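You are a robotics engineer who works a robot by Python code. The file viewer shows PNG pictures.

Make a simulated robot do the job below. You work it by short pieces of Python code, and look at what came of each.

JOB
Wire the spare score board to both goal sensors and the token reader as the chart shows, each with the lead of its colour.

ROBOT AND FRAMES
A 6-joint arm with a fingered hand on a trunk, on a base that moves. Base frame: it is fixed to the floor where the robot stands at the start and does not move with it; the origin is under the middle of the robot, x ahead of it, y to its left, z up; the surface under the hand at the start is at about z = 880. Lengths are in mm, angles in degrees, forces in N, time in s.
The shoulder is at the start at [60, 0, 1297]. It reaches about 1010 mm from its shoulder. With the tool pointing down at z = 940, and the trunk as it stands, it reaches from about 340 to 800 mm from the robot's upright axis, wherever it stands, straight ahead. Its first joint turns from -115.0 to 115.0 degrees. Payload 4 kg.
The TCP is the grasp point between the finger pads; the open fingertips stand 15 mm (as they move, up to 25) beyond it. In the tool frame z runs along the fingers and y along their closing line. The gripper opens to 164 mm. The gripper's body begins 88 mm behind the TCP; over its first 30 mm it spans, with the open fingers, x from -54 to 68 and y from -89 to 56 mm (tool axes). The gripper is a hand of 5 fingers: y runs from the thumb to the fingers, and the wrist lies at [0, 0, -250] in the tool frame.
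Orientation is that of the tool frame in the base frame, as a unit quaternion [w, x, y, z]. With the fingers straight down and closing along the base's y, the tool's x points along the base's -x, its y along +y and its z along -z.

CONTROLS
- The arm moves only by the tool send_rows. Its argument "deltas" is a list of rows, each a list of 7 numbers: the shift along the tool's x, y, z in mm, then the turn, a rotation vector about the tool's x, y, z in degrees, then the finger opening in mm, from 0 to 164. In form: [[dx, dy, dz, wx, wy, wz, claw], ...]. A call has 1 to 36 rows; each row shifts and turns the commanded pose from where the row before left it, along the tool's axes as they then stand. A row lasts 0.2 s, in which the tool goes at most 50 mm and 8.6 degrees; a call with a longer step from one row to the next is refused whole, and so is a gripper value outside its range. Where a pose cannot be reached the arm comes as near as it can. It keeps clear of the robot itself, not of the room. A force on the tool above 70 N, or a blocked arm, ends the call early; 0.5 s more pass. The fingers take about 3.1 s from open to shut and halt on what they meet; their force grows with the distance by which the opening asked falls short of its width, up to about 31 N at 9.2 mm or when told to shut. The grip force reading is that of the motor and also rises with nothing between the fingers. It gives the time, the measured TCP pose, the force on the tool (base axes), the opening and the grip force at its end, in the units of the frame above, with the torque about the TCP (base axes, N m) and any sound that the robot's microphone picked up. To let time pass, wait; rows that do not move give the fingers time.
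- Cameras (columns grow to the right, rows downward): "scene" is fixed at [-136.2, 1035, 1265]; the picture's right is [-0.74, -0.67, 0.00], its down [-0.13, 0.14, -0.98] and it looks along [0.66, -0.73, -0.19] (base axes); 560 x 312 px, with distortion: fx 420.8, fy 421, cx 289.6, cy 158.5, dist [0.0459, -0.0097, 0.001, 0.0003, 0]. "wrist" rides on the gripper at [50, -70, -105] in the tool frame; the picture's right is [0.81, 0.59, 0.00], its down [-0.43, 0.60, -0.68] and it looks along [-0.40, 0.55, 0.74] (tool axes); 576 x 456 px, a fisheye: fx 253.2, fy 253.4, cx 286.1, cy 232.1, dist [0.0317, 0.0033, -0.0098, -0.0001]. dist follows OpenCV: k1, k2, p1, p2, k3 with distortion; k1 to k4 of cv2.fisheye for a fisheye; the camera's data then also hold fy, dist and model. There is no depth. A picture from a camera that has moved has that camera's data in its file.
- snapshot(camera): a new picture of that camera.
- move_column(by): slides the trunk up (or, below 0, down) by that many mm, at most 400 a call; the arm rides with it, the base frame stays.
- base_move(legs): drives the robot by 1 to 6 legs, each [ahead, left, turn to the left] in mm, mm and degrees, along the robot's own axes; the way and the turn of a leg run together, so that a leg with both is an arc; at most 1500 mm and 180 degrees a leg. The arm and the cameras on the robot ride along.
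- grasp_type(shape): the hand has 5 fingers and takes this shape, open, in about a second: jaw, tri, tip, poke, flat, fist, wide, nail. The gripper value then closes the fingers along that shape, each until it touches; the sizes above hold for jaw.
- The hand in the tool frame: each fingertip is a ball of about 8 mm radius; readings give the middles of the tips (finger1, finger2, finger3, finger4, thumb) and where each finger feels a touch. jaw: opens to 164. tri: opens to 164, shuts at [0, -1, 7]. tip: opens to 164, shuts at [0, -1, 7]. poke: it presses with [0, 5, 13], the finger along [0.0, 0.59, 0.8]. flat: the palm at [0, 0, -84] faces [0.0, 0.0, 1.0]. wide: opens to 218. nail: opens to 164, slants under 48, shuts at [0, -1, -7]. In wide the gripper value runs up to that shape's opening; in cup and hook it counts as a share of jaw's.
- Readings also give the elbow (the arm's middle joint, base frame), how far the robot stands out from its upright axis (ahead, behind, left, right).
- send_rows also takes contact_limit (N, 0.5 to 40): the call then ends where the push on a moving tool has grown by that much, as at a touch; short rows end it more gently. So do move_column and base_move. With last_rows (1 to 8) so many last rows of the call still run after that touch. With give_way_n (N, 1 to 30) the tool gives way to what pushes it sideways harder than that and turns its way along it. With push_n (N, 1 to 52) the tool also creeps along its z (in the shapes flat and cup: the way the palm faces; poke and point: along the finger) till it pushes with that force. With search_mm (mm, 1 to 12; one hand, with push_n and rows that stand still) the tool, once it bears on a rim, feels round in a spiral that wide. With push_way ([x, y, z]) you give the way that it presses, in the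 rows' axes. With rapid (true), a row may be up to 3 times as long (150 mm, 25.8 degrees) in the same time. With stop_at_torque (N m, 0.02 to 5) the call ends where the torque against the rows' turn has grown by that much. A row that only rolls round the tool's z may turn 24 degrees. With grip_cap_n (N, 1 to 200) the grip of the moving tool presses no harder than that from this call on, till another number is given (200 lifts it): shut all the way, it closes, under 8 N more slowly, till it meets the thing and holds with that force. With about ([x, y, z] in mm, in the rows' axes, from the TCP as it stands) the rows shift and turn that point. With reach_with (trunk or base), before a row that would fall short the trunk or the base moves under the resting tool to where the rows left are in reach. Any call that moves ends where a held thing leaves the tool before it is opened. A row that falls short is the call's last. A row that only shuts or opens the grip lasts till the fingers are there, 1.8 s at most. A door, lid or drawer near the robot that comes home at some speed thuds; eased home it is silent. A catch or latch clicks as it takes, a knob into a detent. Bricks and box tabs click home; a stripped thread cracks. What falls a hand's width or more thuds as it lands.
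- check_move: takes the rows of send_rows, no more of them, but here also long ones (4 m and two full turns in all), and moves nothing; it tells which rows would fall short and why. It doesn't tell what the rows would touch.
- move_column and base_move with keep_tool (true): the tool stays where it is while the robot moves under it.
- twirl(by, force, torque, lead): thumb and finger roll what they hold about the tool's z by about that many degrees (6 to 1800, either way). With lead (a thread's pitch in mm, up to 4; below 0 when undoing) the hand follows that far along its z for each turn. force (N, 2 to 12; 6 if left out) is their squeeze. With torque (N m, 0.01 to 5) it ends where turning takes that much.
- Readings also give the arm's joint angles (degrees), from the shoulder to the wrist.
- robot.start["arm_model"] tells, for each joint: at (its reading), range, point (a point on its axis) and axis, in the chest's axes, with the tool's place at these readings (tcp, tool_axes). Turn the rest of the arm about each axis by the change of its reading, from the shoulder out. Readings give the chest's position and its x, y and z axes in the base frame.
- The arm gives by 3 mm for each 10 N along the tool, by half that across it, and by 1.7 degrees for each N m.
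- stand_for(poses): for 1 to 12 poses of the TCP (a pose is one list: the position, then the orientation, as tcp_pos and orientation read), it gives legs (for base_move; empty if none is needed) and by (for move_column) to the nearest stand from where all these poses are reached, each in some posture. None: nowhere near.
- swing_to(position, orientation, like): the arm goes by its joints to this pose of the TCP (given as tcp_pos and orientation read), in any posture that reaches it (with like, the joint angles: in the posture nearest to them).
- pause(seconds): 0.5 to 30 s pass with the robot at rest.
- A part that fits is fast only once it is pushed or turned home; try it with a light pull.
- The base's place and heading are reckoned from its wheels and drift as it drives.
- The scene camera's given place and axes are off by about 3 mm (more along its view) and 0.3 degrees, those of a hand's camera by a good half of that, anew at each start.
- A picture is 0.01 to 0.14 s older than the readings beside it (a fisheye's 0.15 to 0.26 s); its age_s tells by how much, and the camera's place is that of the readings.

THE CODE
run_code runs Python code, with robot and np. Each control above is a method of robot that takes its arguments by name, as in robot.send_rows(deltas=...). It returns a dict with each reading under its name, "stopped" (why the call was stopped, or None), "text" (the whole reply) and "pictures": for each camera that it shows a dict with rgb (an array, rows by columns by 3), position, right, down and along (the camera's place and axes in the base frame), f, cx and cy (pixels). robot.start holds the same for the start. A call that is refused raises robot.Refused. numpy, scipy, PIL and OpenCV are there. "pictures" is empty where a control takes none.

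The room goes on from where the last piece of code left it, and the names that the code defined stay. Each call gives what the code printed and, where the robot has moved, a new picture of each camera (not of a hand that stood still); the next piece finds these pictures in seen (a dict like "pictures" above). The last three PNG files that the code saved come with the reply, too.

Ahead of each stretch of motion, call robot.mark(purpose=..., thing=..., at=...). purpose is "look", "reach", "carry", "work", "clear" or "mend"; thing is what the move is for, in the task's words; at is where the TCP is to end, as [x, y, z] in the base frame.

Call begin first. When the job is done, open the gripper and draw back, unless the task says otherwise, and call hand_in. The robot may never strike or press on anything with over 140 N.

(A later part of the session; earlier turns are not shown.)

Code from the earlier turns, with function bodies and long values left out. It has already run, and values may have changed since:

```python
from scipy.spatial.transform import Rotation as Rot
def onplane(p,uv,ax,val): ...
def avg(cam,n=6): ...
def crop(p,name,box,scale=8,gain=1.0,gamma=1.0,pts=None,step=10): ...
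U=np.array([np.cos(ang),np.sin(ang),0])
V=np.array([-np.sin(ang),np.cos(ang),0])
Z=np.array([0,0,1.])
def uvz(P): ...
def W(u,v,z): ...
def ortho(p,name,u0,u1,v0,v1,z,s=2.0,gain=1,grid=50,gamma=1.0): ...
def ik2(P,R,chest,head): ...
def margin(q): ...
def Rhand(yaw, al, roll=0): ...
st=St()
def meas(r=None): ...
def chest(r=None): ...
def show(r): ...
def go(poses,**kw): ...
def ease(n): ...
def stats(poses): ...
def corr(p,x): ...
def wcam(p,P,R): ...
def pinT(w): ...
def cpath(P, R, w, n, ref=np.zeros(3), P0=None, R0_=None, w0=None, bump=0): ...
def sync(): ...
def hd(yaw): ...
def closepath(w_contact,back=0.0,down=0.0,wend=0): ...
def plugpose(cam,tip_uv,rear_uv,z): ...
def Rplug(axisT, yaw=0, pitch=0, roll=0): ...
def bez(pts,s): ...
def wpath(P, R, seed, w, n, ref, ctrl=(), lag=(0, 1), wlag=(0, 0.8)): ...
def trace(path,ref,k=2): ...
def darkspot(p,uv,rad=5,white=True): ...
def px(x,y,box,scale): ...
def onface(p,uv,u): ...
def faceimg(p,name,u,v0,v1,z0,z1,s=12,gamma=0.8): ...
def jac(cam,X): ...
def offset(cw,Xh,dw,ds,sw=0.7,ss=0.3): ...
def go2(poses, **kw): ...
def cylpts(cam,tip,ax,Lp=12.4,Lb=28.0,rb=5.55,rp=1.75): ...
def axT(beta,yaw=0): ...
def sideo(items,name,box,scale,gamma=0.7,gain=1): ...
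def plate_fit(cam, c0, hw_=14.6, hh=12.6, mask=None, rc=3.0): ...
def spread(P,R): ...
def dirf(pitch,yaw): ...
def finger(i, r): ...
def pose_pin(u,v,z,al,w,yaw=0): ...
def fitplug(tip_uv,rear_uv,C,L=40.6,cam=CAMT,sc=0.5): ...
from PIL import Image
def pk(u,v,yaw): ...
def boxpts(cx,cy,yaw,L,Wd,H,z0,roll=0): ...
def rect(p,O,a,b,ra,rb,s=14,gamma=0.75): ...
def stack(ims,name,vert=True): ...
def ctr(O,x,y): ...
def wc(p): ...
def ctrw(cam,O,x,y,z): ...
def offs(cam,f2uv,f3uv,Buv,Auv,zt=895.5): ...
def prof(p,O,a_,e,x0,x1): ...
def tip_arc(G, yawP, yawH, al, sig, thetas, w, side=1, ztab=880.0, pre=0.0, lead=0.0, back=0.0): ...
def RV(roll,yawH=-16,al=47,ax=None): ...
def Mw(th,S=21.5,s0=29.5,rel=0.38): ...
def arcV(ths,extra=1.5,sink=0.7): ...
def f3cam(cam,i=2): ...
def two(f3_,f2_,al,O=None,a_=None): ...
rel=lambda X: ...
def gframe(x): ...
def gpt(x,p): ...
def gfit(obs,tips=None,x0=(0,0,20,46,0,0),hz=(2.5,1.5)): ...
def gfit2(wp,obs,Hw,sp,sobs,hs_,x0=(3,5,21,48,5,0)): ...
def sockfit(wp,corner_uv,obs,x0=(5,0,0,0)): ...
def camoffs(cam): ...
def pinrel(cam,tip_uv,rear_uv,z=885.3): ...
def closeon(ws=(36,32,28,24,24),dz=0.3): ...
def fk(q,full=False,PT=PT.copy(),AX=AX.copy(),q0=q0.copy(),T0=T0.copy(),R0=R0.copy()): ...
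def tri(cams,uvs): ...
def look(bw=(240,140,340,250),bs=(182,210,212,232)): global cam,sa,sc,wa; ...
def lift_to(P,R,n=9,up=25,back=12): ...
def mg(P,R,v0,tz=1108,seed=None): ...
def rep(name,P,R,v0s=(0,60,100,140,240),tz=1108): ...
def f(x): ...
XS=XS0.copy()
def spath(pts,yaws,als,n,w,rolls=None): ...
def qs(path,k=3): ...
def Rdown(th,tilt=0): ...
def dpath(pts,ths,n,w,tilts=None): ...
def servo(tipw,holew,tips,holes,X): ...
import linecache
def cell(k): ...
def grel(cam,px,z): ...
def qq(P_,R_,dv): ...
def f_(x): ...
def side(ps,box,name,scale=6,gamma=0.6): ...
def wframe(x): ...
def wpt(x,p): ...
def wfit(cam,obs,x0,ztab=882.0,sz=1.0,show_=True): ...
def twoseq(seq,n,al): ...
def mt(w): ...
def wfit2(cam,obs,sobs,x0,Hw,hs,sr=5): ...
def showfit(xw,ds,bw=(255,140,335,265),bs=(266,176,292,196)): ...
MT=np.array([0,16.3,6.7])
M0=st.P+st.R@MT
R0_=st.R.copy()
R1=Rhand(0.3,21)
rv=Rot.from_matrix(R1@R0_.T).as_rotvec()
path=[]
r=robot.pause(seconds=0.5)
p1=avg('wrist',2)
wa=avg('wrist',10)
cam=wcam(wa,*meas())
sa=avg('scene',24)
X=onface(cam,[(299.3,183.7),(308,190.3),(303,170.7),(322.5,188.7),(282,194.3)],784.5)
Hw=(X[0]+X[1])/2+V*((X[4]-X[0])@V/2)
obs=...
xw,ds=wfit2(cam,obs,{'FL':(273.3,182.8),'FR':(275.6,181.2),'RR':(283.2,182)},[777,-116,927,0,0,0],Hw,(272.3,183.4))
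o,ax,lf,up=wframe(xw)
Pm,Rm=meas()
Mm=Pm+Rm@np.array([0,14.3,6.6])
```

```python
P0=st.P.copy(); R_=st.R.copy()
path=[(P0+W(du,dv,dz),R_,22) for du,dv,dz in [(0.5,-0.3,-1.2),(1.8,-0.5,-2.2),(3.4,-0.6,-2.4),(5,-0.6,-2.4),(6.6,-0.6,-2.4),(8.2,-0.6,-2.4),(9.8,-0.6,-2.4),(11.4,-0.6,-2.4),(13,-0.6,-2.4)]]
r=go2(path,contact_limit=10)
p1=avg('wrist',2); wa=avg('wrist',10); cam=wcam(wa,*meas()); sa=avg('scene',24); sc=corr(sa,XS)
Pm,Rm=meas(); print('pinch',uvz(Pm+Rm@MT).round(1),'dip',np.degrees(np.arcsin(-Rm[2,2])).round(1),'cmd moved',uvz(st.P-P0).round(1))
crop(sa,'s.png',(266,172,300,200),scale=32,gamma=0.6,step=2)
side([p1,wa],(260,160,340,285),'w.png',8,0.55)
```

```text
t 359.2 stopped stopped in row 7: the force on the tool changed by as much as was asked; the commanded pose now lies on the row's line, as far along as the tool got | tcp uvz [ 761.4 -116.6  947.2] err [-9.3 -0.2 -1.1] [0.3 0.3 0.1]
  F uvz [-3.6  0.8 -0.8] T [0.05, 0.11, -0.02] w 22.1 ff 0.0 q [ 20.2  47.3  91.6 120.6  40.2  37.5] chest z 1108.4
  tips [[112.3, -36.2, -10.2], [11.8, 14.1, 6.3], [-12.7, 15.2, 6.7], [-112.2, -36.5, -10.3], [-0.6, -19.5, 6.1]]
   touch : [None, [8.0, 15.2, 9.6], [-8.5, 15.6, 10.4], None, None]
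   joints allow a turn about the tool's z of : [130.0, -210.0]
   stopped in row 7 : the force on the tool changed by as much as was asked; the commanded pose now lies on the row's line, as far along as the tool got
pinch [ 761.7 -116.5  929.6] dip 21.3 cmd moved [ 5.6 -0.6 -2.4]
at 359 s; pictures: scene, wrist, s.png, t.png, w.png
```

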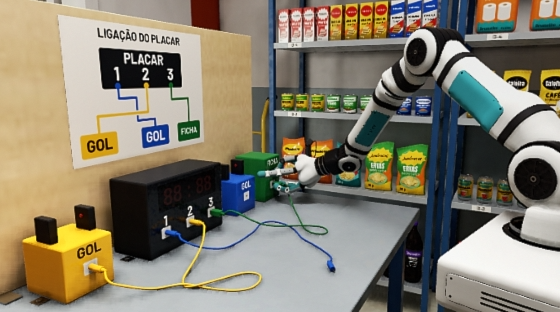

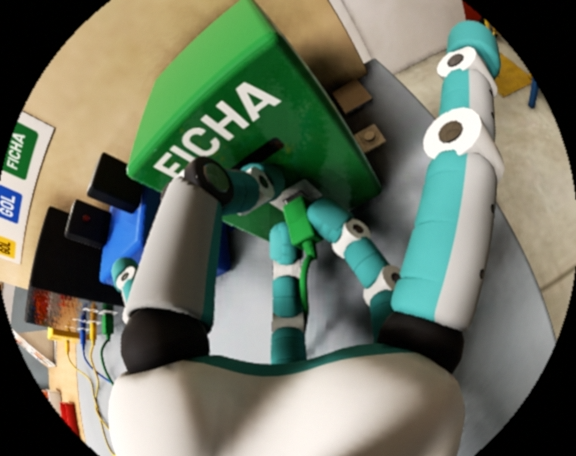

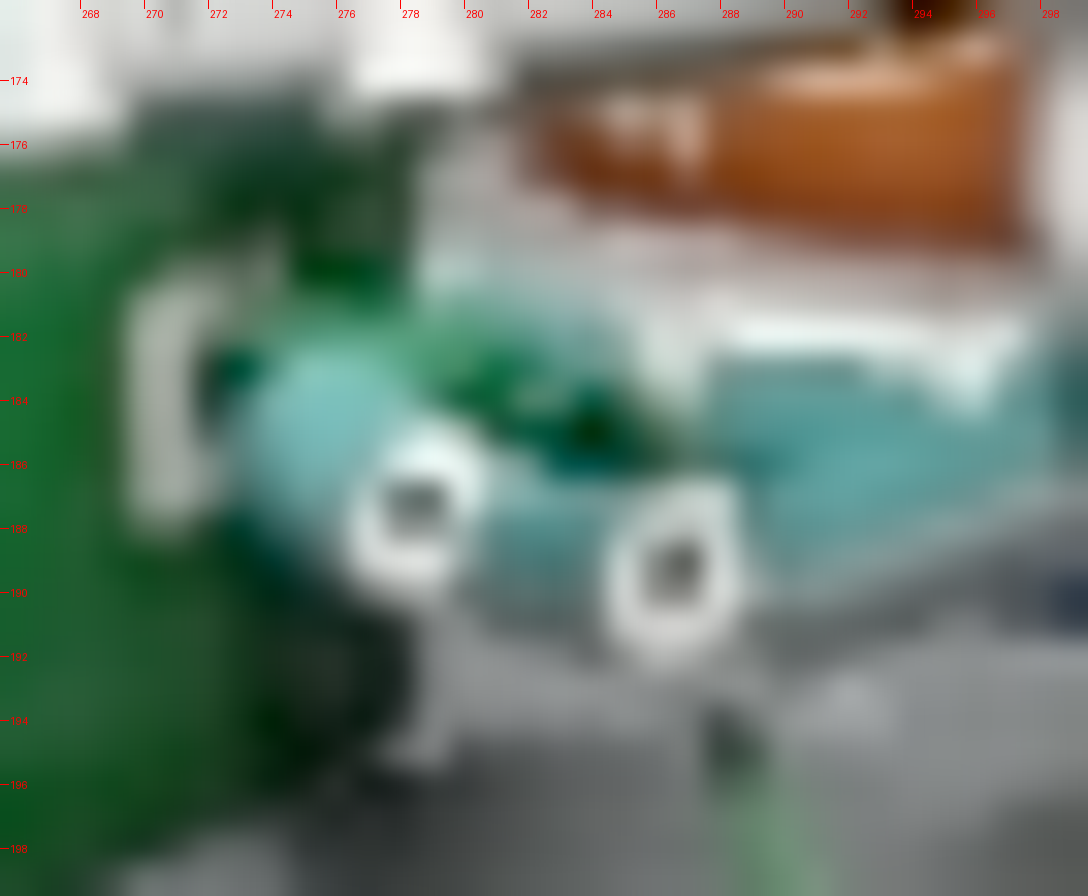

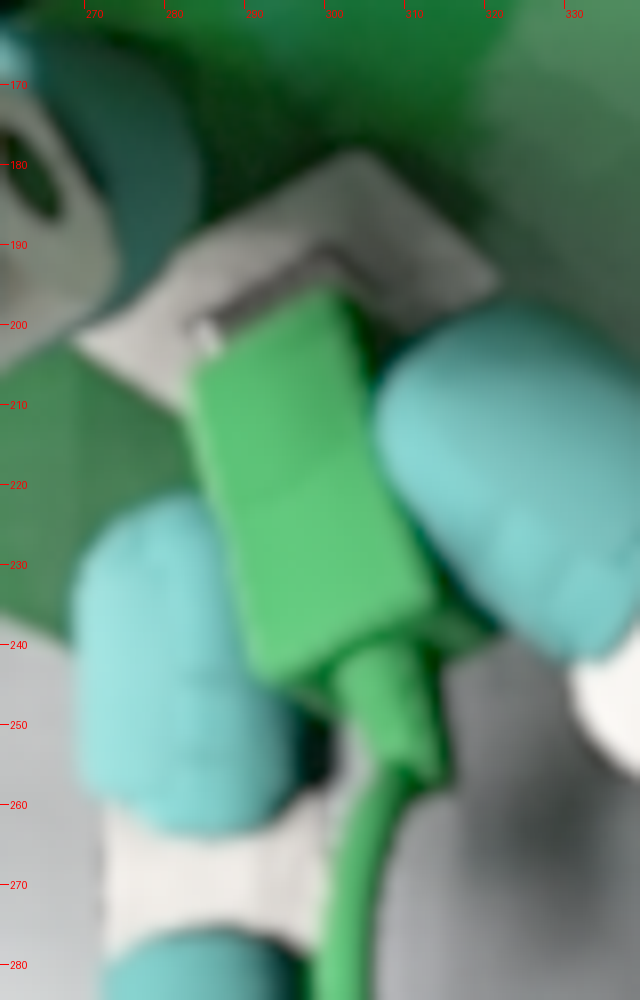

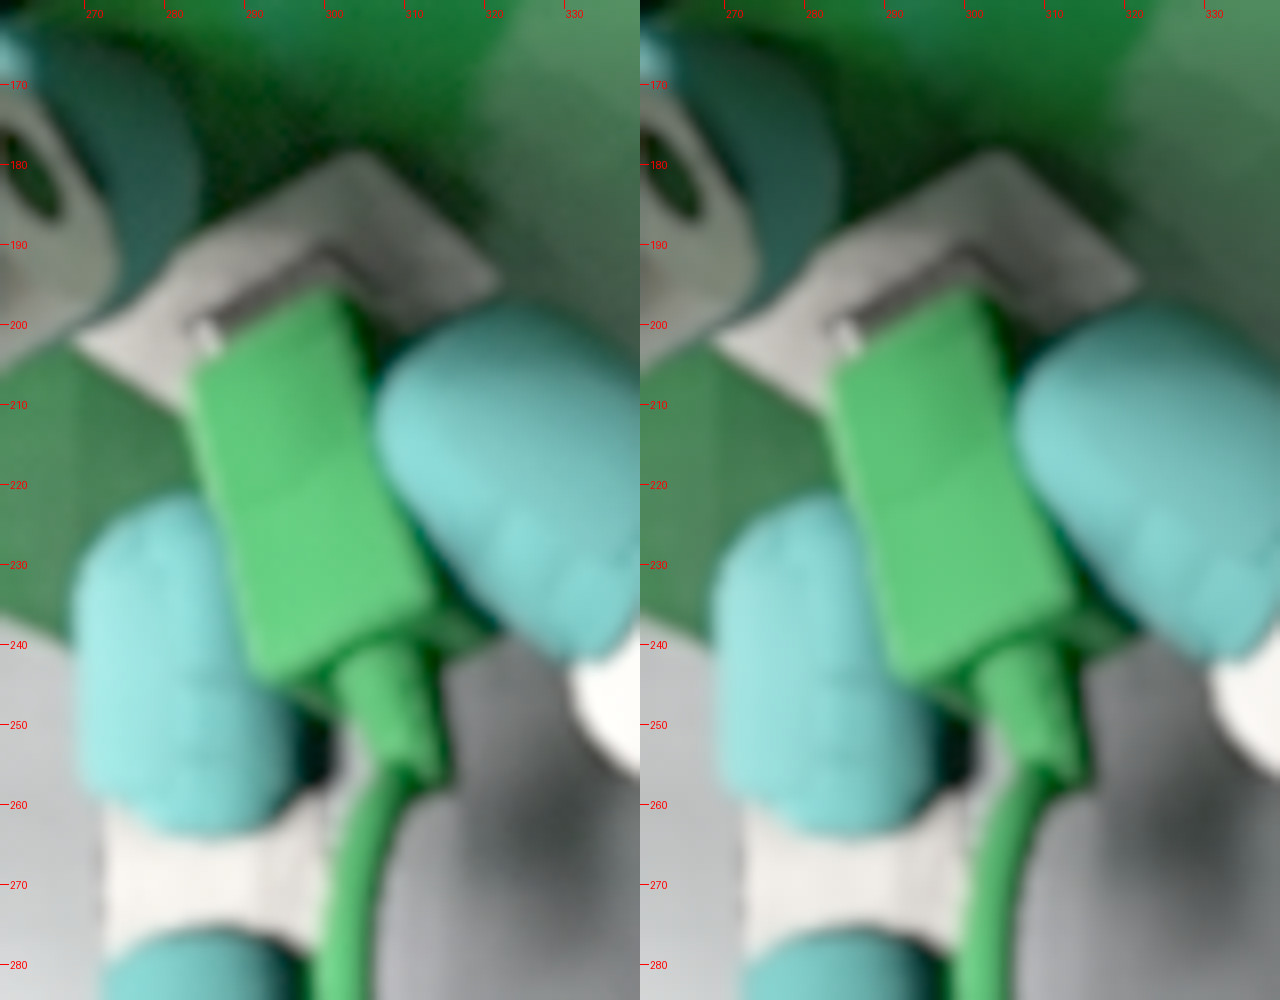

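```python
MT=np.array([0,14.8,6.6]); M0=st.P+st.R@MT; R0_=st.R.copy(); R1=Rhand(0,12.5); rv=Rot.from_matrix(R1@R0_.T).as_rotvec(); path=[]
for s_ in (0.25,0.55,0.85,1):
    R_=Rot.from_rotvec(rv*s_).as_matrix()@R0_; path.append((M0+U*1.0*s_-Z*0.6*s_-R_@MT,R_,22))
qs(path,4)
robot.mark(purpose='work',thing='green lead plug into the token reader',at=[float(x) for x in path[-1][0]+U*4])
r=go(path)
Fz=uvz(r['ft_force']); P0=st.P.copy(); dz=float(np.clip(Fz[2]*0.5,-2,2)); dv=float(np.clip(Fz[1]*0.3,-1,1))
path=[(P0+U*d+(Z*dz+V*dv)*min(d/3,1),R1,22) for d in np.arange(1.5,15.1,1.5)]
r=go2(path,contact_limit=19)
p1=avg('wrist',2); wa=avg('wrist',10); cam=wcam(wa,*meas()); sa=avg('scene',24); sc=corr(sa,XS)
Pm,Rm=meas(); print('pinch',uvz(Pm+Rm@MT).round(1),'dip',np.degrees(np.arcsin(-Rm[2,2])).round(1),'cmd moved',uvz(st.P-P0).round(1))
crop(sa,'s.png',(266,172,300,200),scale=32,gamma=0.6,step=2)
side([p1,wa],(260,160,340,285),'w.png',8,0.55)
```

```text
[ 21.  51.  92. 130.  50.  28.] 31 0.0
least 31
t 360.5 stopped None | tcp uvz [ 758.3 -116.   946.2] err [-3.5  0.4 -1.2] [ 0.2  0.3 -0.1]
  F uvz [-2.2  0.9 -2. ] T [0.03, 0.2, 0.05] w 22.5 ff 0.0 q [ 20.8  50.4  93.1 130.3  50.3  28. ] chest z 1108.4
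  tips [[112.3, -36.2, -10.2], [11.8, 14.1, 6.3], [-11.8, 14.9, 7.2], [-112.2, -36.5, -10.3], [-0.6, -19.5, 6.1]]
   touch : [None, [7.6, 15.5, 9.6], [-8.7, 16.5, 11.2], None, None]
   joints allow a turn about the tool's z of : [140.0, -200.0]
t 363.2 stopped stopped in row 10: the force on the tool changed by as much as was asked; the commanded pose now lies on the row's line, as far along as the tool got | tcp uvz [ 762.5 -115.8  945.5] err [-14.3   0.3  -0.9] [0.2 0.4 0.2]
  F uvz [-7.5  1.8  0.6] T [0.0, 0.02, 0.05] w 21.3 ff 0.1 q [ 20.6  51.   91.8 130.   49.6  28.6] chest z 1108.0
  tips [[112.3, -36.2, -10.2], [11.7, 14.2, 6.9], [-12.3, 13.9, 6.9], [-112.2, -36.5, -10.3], [-0.2, -16.9, 6.2]]
   touch : [None, [7.7, 14.5, 9.0], [-8.1, 14.7, 10.6], None, [2.3, -19.7, 16.3]]
   joints allow a turn about the tool's z of : [140.0, -200.0]
   heard : snap
   stopped in row 10 : the force on the tool changed by as much as was asked; the commanded pose now lies on the row's line, as far along as the tool got
pinch [ 765.7 -115.7  929.6] dip 12.8 cmd moved [ 4.2  0.3 -1. ]
at 363 s; pictures: scene, wrist, s.png, t.png, w.png
```

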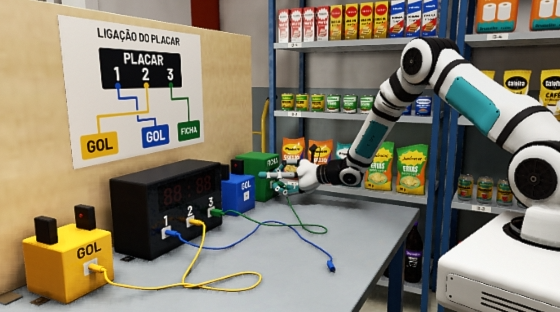

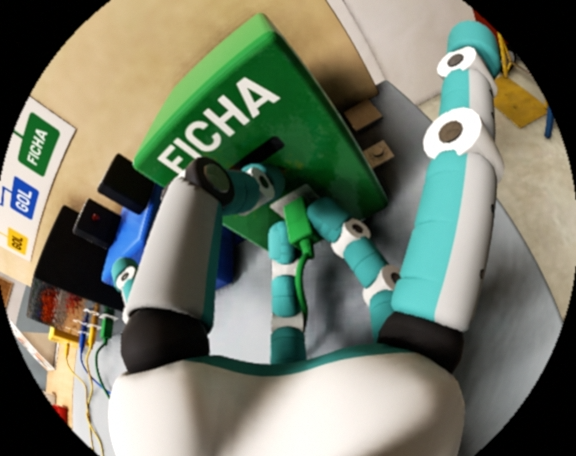

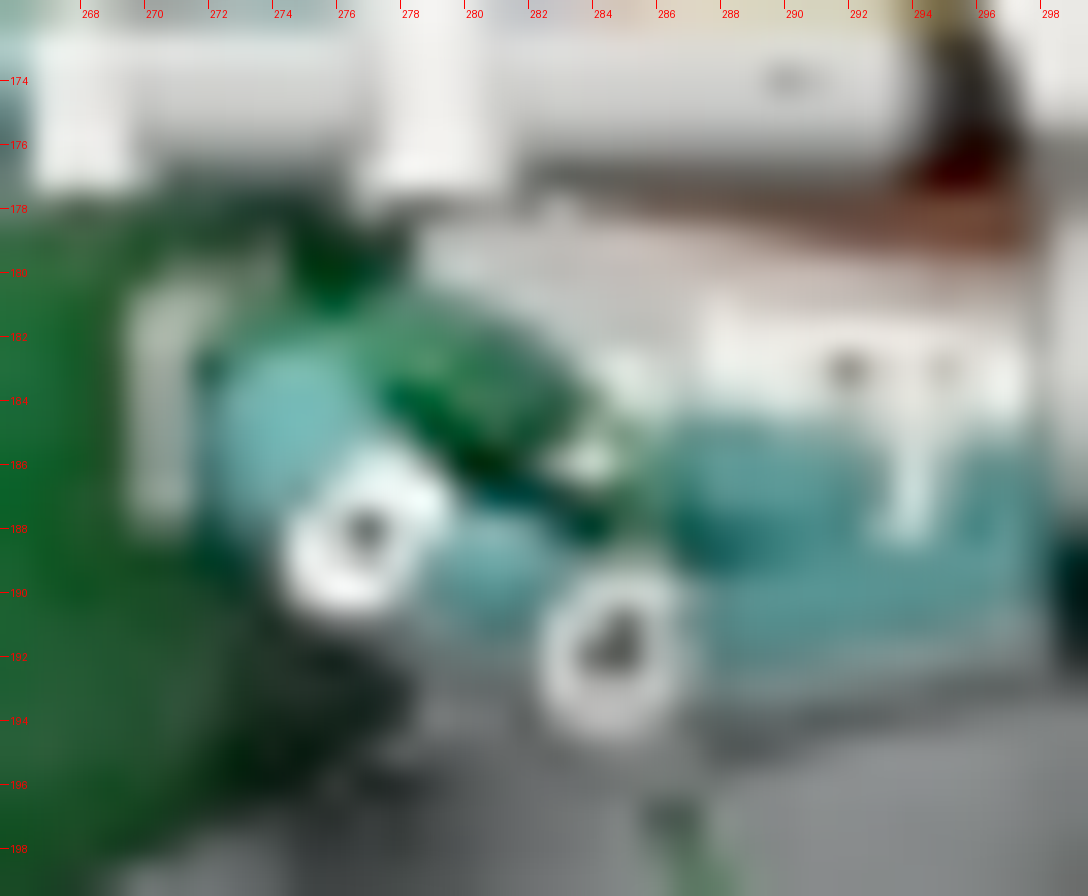

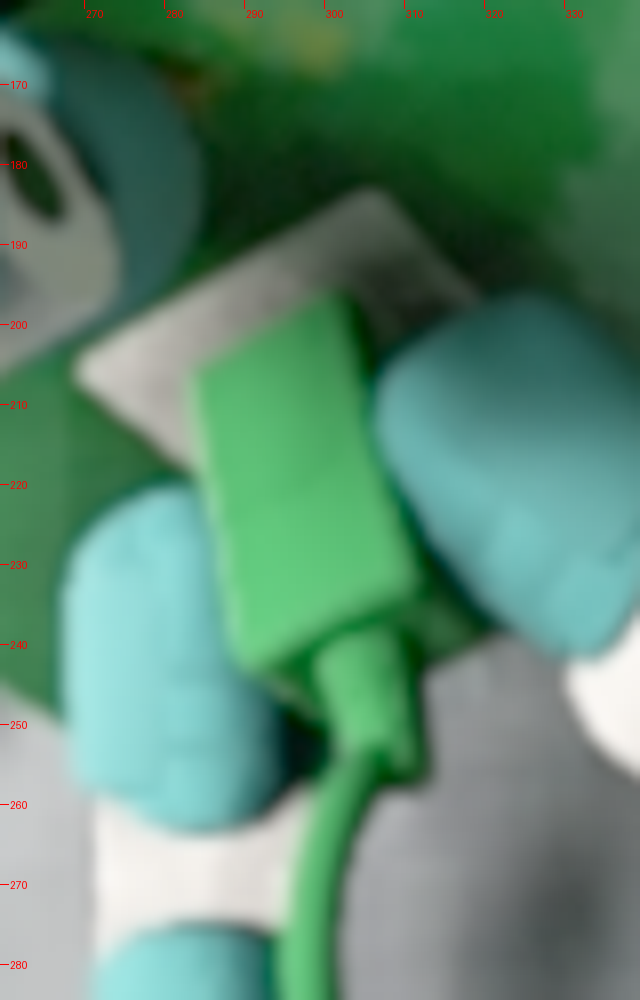

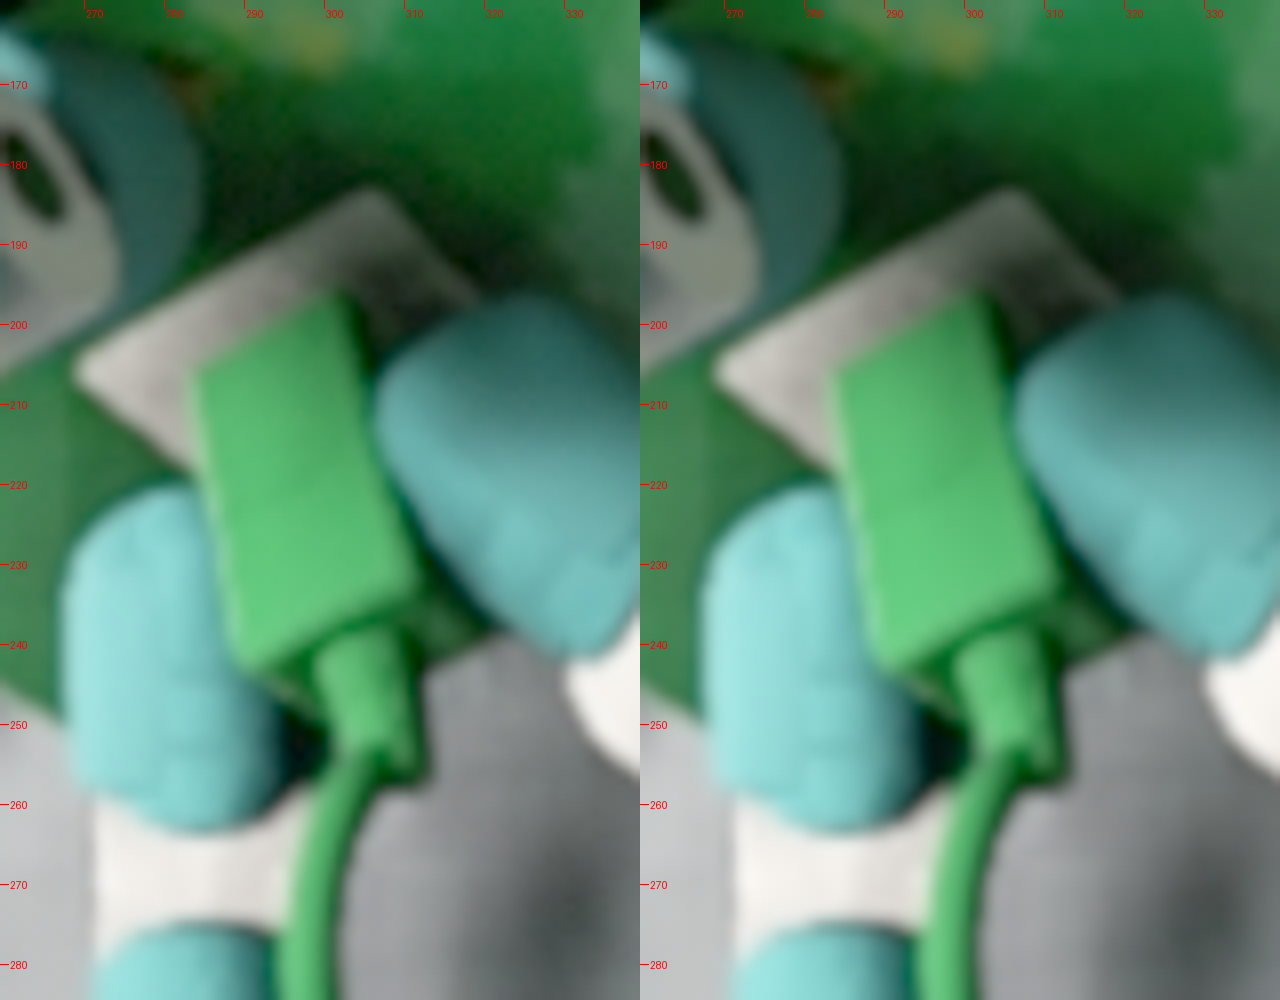

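```python
P0=st.P.copy(); Pm0=meas()[0]
robot.mark(purpose='work',thing='green lead plug in the token reader, light pull',at=[float(x) for x in Pm0-U*2])
r=go([(P0-U*d,st.R,22) for d in (3,6.5,9.5,11.5,11.5,11.5)])
print('moved',uvz(meas()[0]-Pm0).round(1),'mean F',uvz(r['mean force']).round(1) if 'mean force' in r else None)
p1=wa; wa=avg('wrist',8); cam=wcam(wa,*meas())
side([p1,wa],(260,170,340,275),'w.png',8,0.55)
```

```text
t 364.6 stopped None | tcp uvz [ 760.1 -113.9  946.3] err [ 5.5  2.3 -0.1] [ 0.3 -0.7  0.1]
  F uvz [ 8.5 -1.2 -1.7] T [-0.02, -0.1, 0.01] w 21.4 ff 0.0 q [ 20.9  50.6  93.2 131.1  51.4  27. ] chest z 1107.9
  tips [[112.3, -36.2, -10.2], [12.6, 16.0, 7.1], [-12.0, 14.5, 6.7], [-112.2, -36.5, -10.3], [0.1, -18.8, 5.3]]
   mean force : [9.11, 2.17, -1.26]
   touch : [None, [7.2, 14.8, 8.8], [-8.5, 14.5, 11.3], None, None]
   joints allow a turn about the tool's z of : [140.0, -200.0]
moved [-2.5  1.9  0.8] mean F [ 9.4 -0.4 -1.3]
at 365 s; pictures: scene, wrist, t.png, w.png
```

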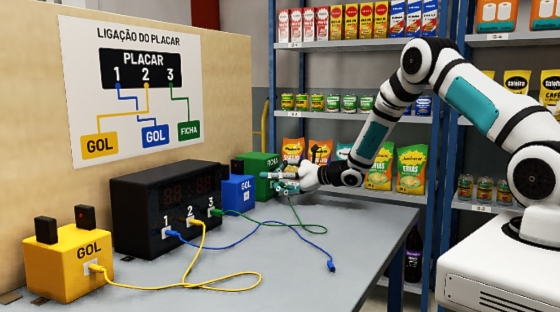

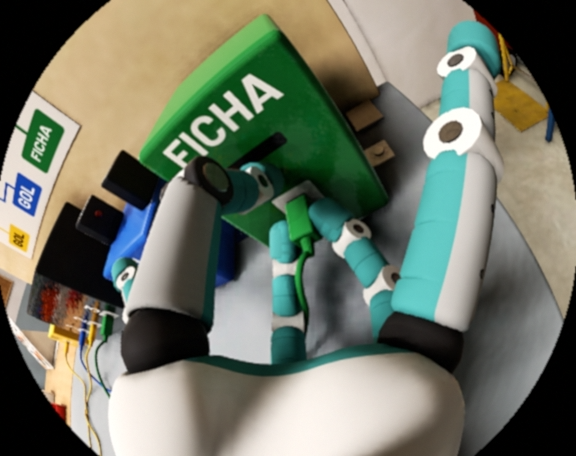

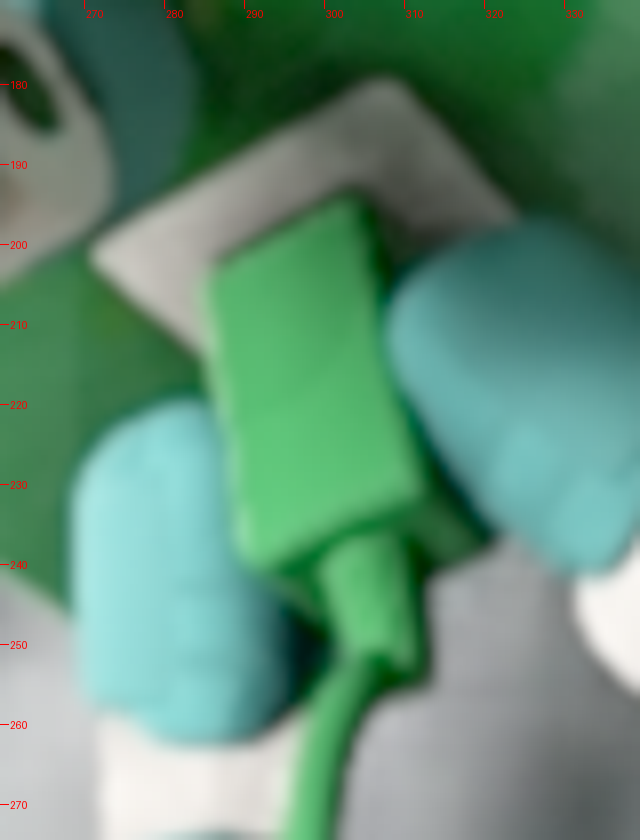

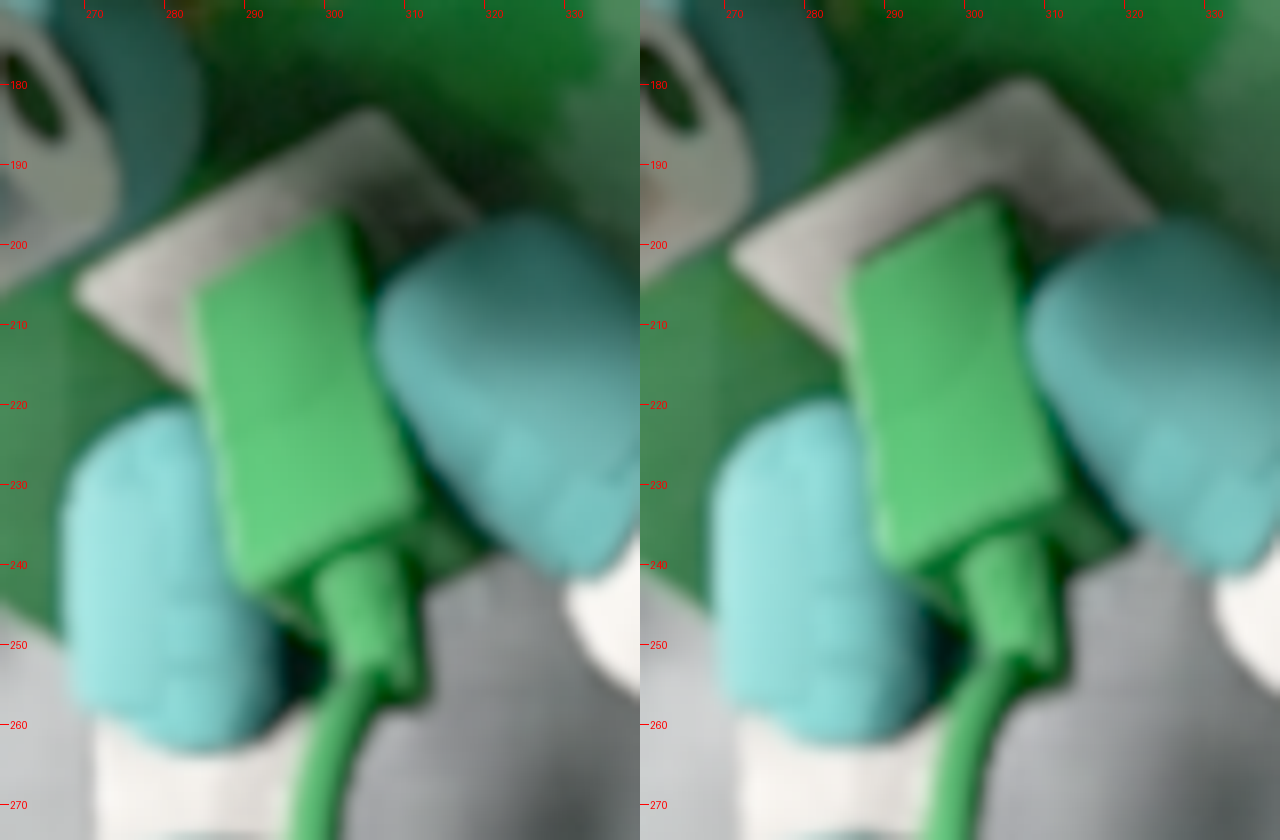

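```python
P1=st.P.copy()
robot.mark(purpose='work',thing='green lead plug, press home after the pull',at=[float(x) for x in Pm0])
r=go([(P1+U*d,st.R,22) for d in (4,8,11.5,14.5,15.5,15.5)])
p1=wa; wa=avg('wrist',8); cam=wcam(wa,*meas()); sa=avg('scene',24); sc=corr(sa,XS)
side([p1,wa],(260,170,340,275),'w.png',7,0.55)
crop(sa,'s.png',(205,185,355,285),scale=10,gamma=0.8)
ortho(sc,'o.png',380,800,-140,400,883,s=2.2,gamma=0.9);
```

```text
t 366.0 stopped None | tcp uvz [ 763.8 -117.6  944.7] err [-6.2 -1.5 -1.7] [0.2 0.2 0.2]
  F uvz [-16.3   2.9  -1.1] T [-0.02, 0.23, 0.08] w 23.4 ff 0.0 q [ 20.5  51.4  91.5 130.2  49.7  28.3] chest z 1109.0
  tips [[112.3, -36.2, -10.2], [11.8, 14.2, 6.5], [-12.7, 14.1, 6.3], [-112.2, -36.5, -10.3], [-0.3, -17.4, 6.4]]
   touch : [None, [7.8, 15.2, 8.4], [-7.7, 14.2, 10.6], None, [2.1, -18.9, 14.6]]
   joints allow a turn about the tool's z of : [140.0, -200.0]
at 366 s; pictures: scene, wrist, w.png, s.png, o.png
```

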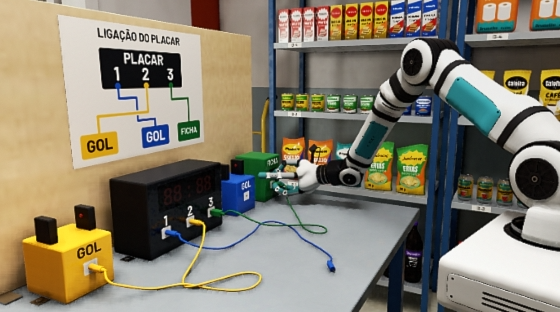

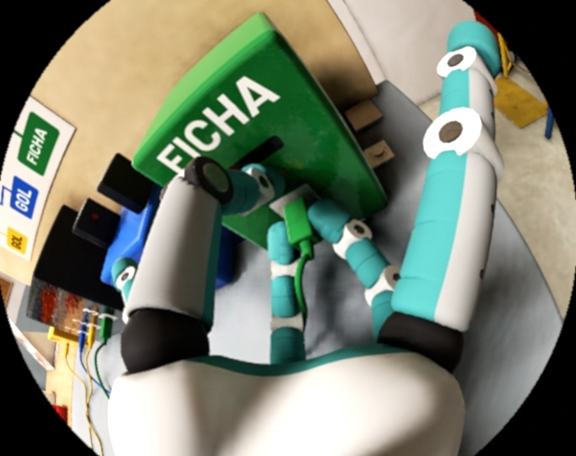

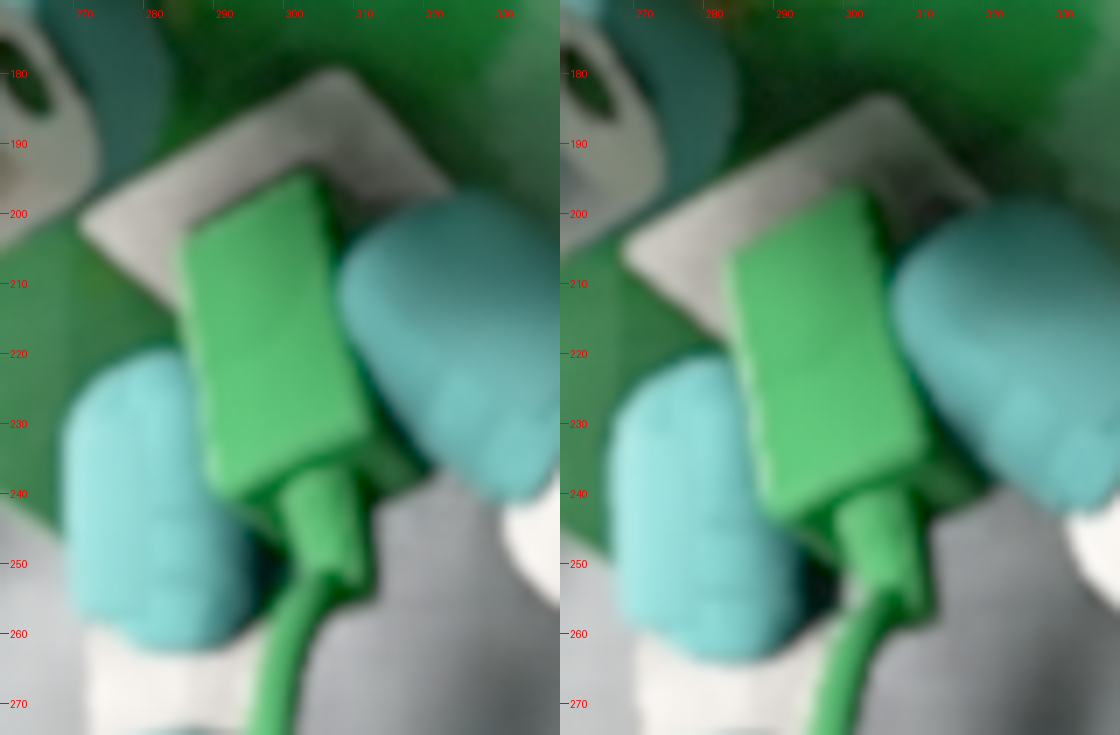

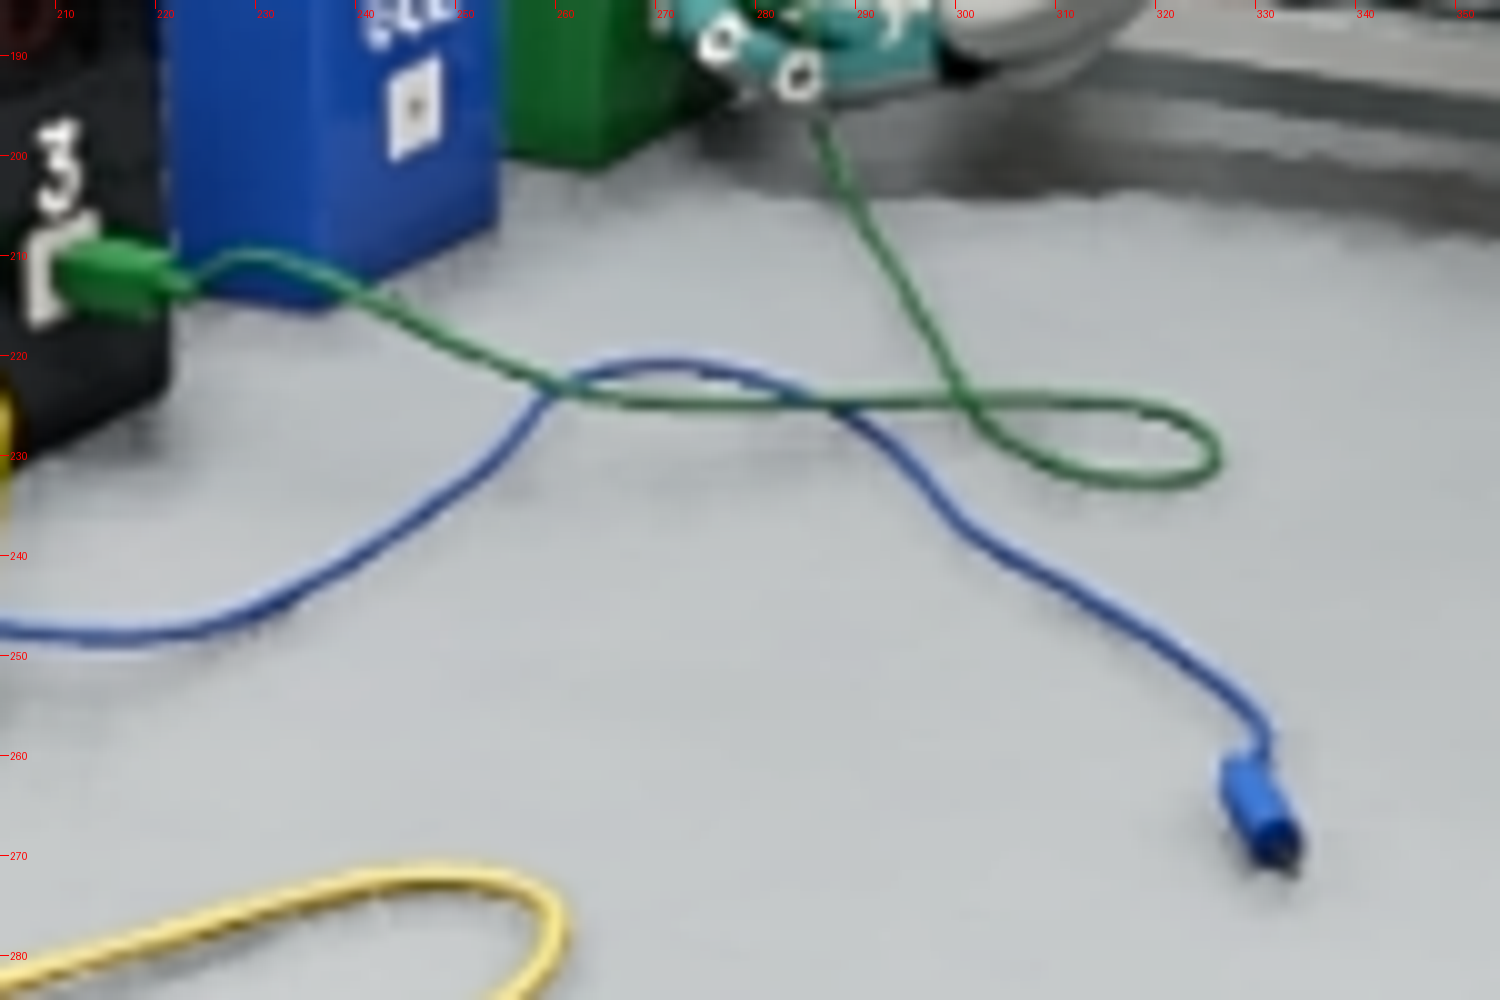

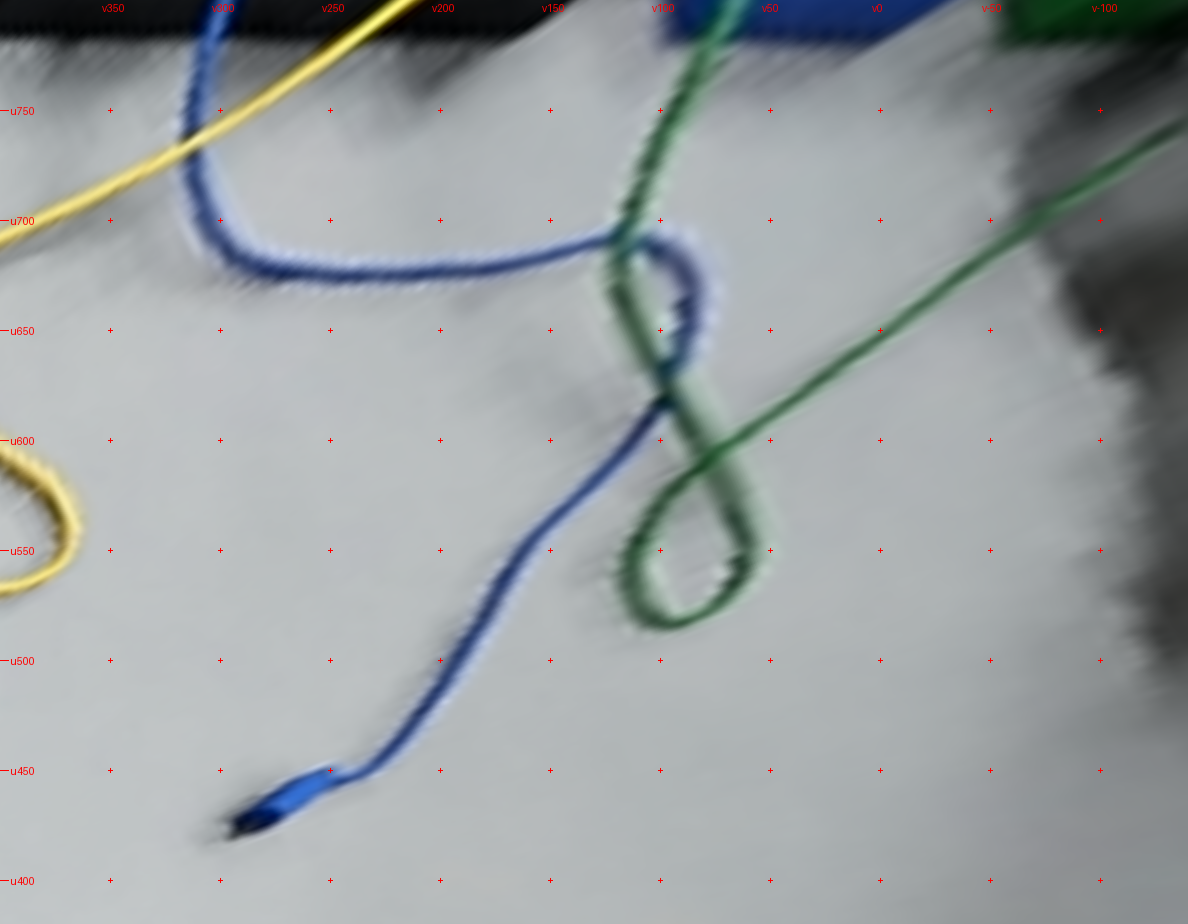

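```python
c,h=chest()
Xb=onplane(sc,[(328.3,262),(333.5,271.5),(331.5,268.5)],2,886); print([uvz(x).round(1) for x in Xb])
for nm,(u_,v_) in dict(pick=(438,270),mid=(540,150),put=(658,39)).items():
    for th in (205,25,90,-90,0):
        a_,b_,e=ik2(W(u_,v_,890),Rdown(th),c,h); print(nm,th,a_.round(0),'m',round(margin(a_)),round(e,1))
for u_ in (660,700,745):
    P_,R_,_=pose_pin(u_,39,890,44.5,40,0); print(u_,ik2(P_,R_,c,h)[0].round(0))
hits=[k for k in range(260) if 'code%d'%k in linecache.cache and ("'nail'" in cell(k) or 'dpath' in cell(k) or 'push_n' in cell(k)) and 'hits' not in cell(k) and 'inspect' not in cell(k)]; print(hits)
```

```text
[array([443.7, 262.9, 886. ]), array([418.8, 298.7, 886. ]), array([427.1, 288.1, 886. ])]
pick 205 [-23.  13. 131.  -0.  36. -18.] m 16 0.0
pick 25 [-23.  13. 131.  -0.  36. 162.] m 10 0.0
pick 90 [-23.  13. 131.  -0.  36.  97.] m 16 0.0
pick -90 [-23.  13. 131.  -0.  36. -83.] m 16 0.0
pick 0 [ -23.   13.  131.   -0.   36. -173.] m -1 0.0
mid 205 [ -7.  26. 112.  -0.  43. -34.] m 35 0.0
mid 25 [ -7.  26. 112.  -0.  43. 146.] m 26 0.0
mid 90 [ -7.  26. 112.  -0.  43.  81.] m 35 0.0
mid -90 [ -7.  26. 112.  -0.  43. -99.] m 35 0.0
mid 0 [ -7.  26. 112.  -0.  43. 171.] m 1 0.0
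put 205 [  1.  44.  80.  -0.  56. -42.] m 25 0.0
put 25 [  1.  44.  80.  -0.  56. 138.] m 25 0.0
put 90 [ 1. 44. 80. -0. 56. 73.] m 25 0.0
put -90 [   1.   44.   80.   -0.   56. -107.] m 25 0.0
put 0 [  1.  44.  80.  -0.  56. 163.] m 9 0.0
660 [  7.  30. 115. 116.  18.  46.]
700 [  5.  34. 108. 109.  16.  55.]
745 [ 4. 39. 99. 96. 14. 70.]
[59, 184, 188, 189, 192]
at 366 s; pictures: none, as the robot has not moved
```

```python
R=st.R.copy(); P=st.P-U*7.5
pre=[(P+U*2,R,22),(P+Z*1,R,31),(P-U*2+Z*3,R,41)]
a=pre[-1][0]; Re=Rhand(8,36); Pe=W(655,-85,1020); rv=Rot.from_matrix(Re@R.T).as_rotvec(); path=list(pre)
for s in ease(9):
    path.append((bez([a,a-U*45+Z*6,Pe-Z*35-V*15,Pe],s),Rot.from_rotvec(rv*s).as_matrix()@R,41+max(0,s-0.35)/0.65*55))
stats(path); qs(path,4); trace(path,np.array([0,25,7.]),2)
robot.mark(purpose='clear',thing='green lead',at=[float(x) for x in Pe])
r=go(path,grip_cap_n=200)
r=robot.grasp_type(shape='nail'); st.r=r; st.w=164.; show(r)
wa=avg('wrist',6); cam=wcam(wa,*meas()); sa=avg('scene',24); sc=corr(sa,XS)
crop(sa,'s.png',(235,165,345,285),scale=10,gamma=0.8)
Image.fromarray(np.clip(255*(wa['rgb']/255)**0.8,0,255).astype(np.uint8)).resize((1152,912),Image.BICUBIC).save('w.png')
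```

```text
n 12 max step 22.9 3.7
[ 21.  50.  93. 129.  49.  29.] 32 0.0
[ 25.  36. 104. 108.  42.  43.] 39 0.0
[ 24.  27. 105.  82.  37.  66.] 42 0.0
least 31
[ 764. -116.  921.] dip 12.0 yaw -0.0 roll 0.0 f1 [ 760. -229.  986.] f4 [760.  -3. 986.] 31
[ 757. -116.  924.] dip 13.0 yaw 0.0 roll 0.0 f1 [ 754. -229.  988.] f4 [753.  -3. 988.] 41
[ 720. -113.  934.] dip 19.0 yaw 2.0 roll 0.0 f1 [ 727. -226.  998.] f4 [718.   1. 997.] 41
[ 677. -104.  954.] dip 26.0 yaw 4.0 roll 0.0 f1 [ 697. -215. 1018.] f4 [ 679.   10. 1017.] 60
[650. -92. 982.] dip 33.0 yaw 7.0 roll 0.0 f1 [ 682. -202. 1044.] f4 [ 655.   23. 1043.] 85
[646. -86. 996.] dip 36.0 yaw 8.0 roll -0.0 f1 [ 683. -195. 1056.] f4 [ 652.   29. 1056.] 96
t 368.9 stopped None | tcp uvz [ 654.7  -84.7 1018.1] err [-0.3  0.3 -1.9] [ 0.2 -0.3 -0.1]
  F uvz [-0.   1.  -0.3] T [0.01, -0.02, -0.03] w 88.2 ff 0.0 q [ 24.6  26.6 105.4  83.4  37.9  65.1] chest z 1107.5
  tips [[111.9, -36.9, -10.2], [31.4, 41.9, 6.6], [-30.5, 43.8, 6.8], [-112.2, -36.5, -10.3], [0.3, -53.5, 7.2]]
   joints allow a turn about the tool's z of : [100.0, -240.0]
   heard : pop
t 369.9 stopped None | tcp uvz [ 654.7  -84.7 1018. ] err [-0.3  0.3 -2. ] [ 0.3 -0.5 -0. ]
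  F uvz [-0.   0.9 -0.1] T [-0.01, -0.02, -0.01] w 160.7 ff 0.0 q [ 24.6  26.6 105.4  83.4  38.   65. ] chest z 1107.5
  tips [[111.9, -36.9, -10.2], [53.0, 71.7, 6.8], [-52.0, 72.2, 7.3], [-112.2, -36.5, -10.3], [-0.5, -88.6, 7.1]]
at 370 s; pictures: scene, wrist, s.png, w.png
```

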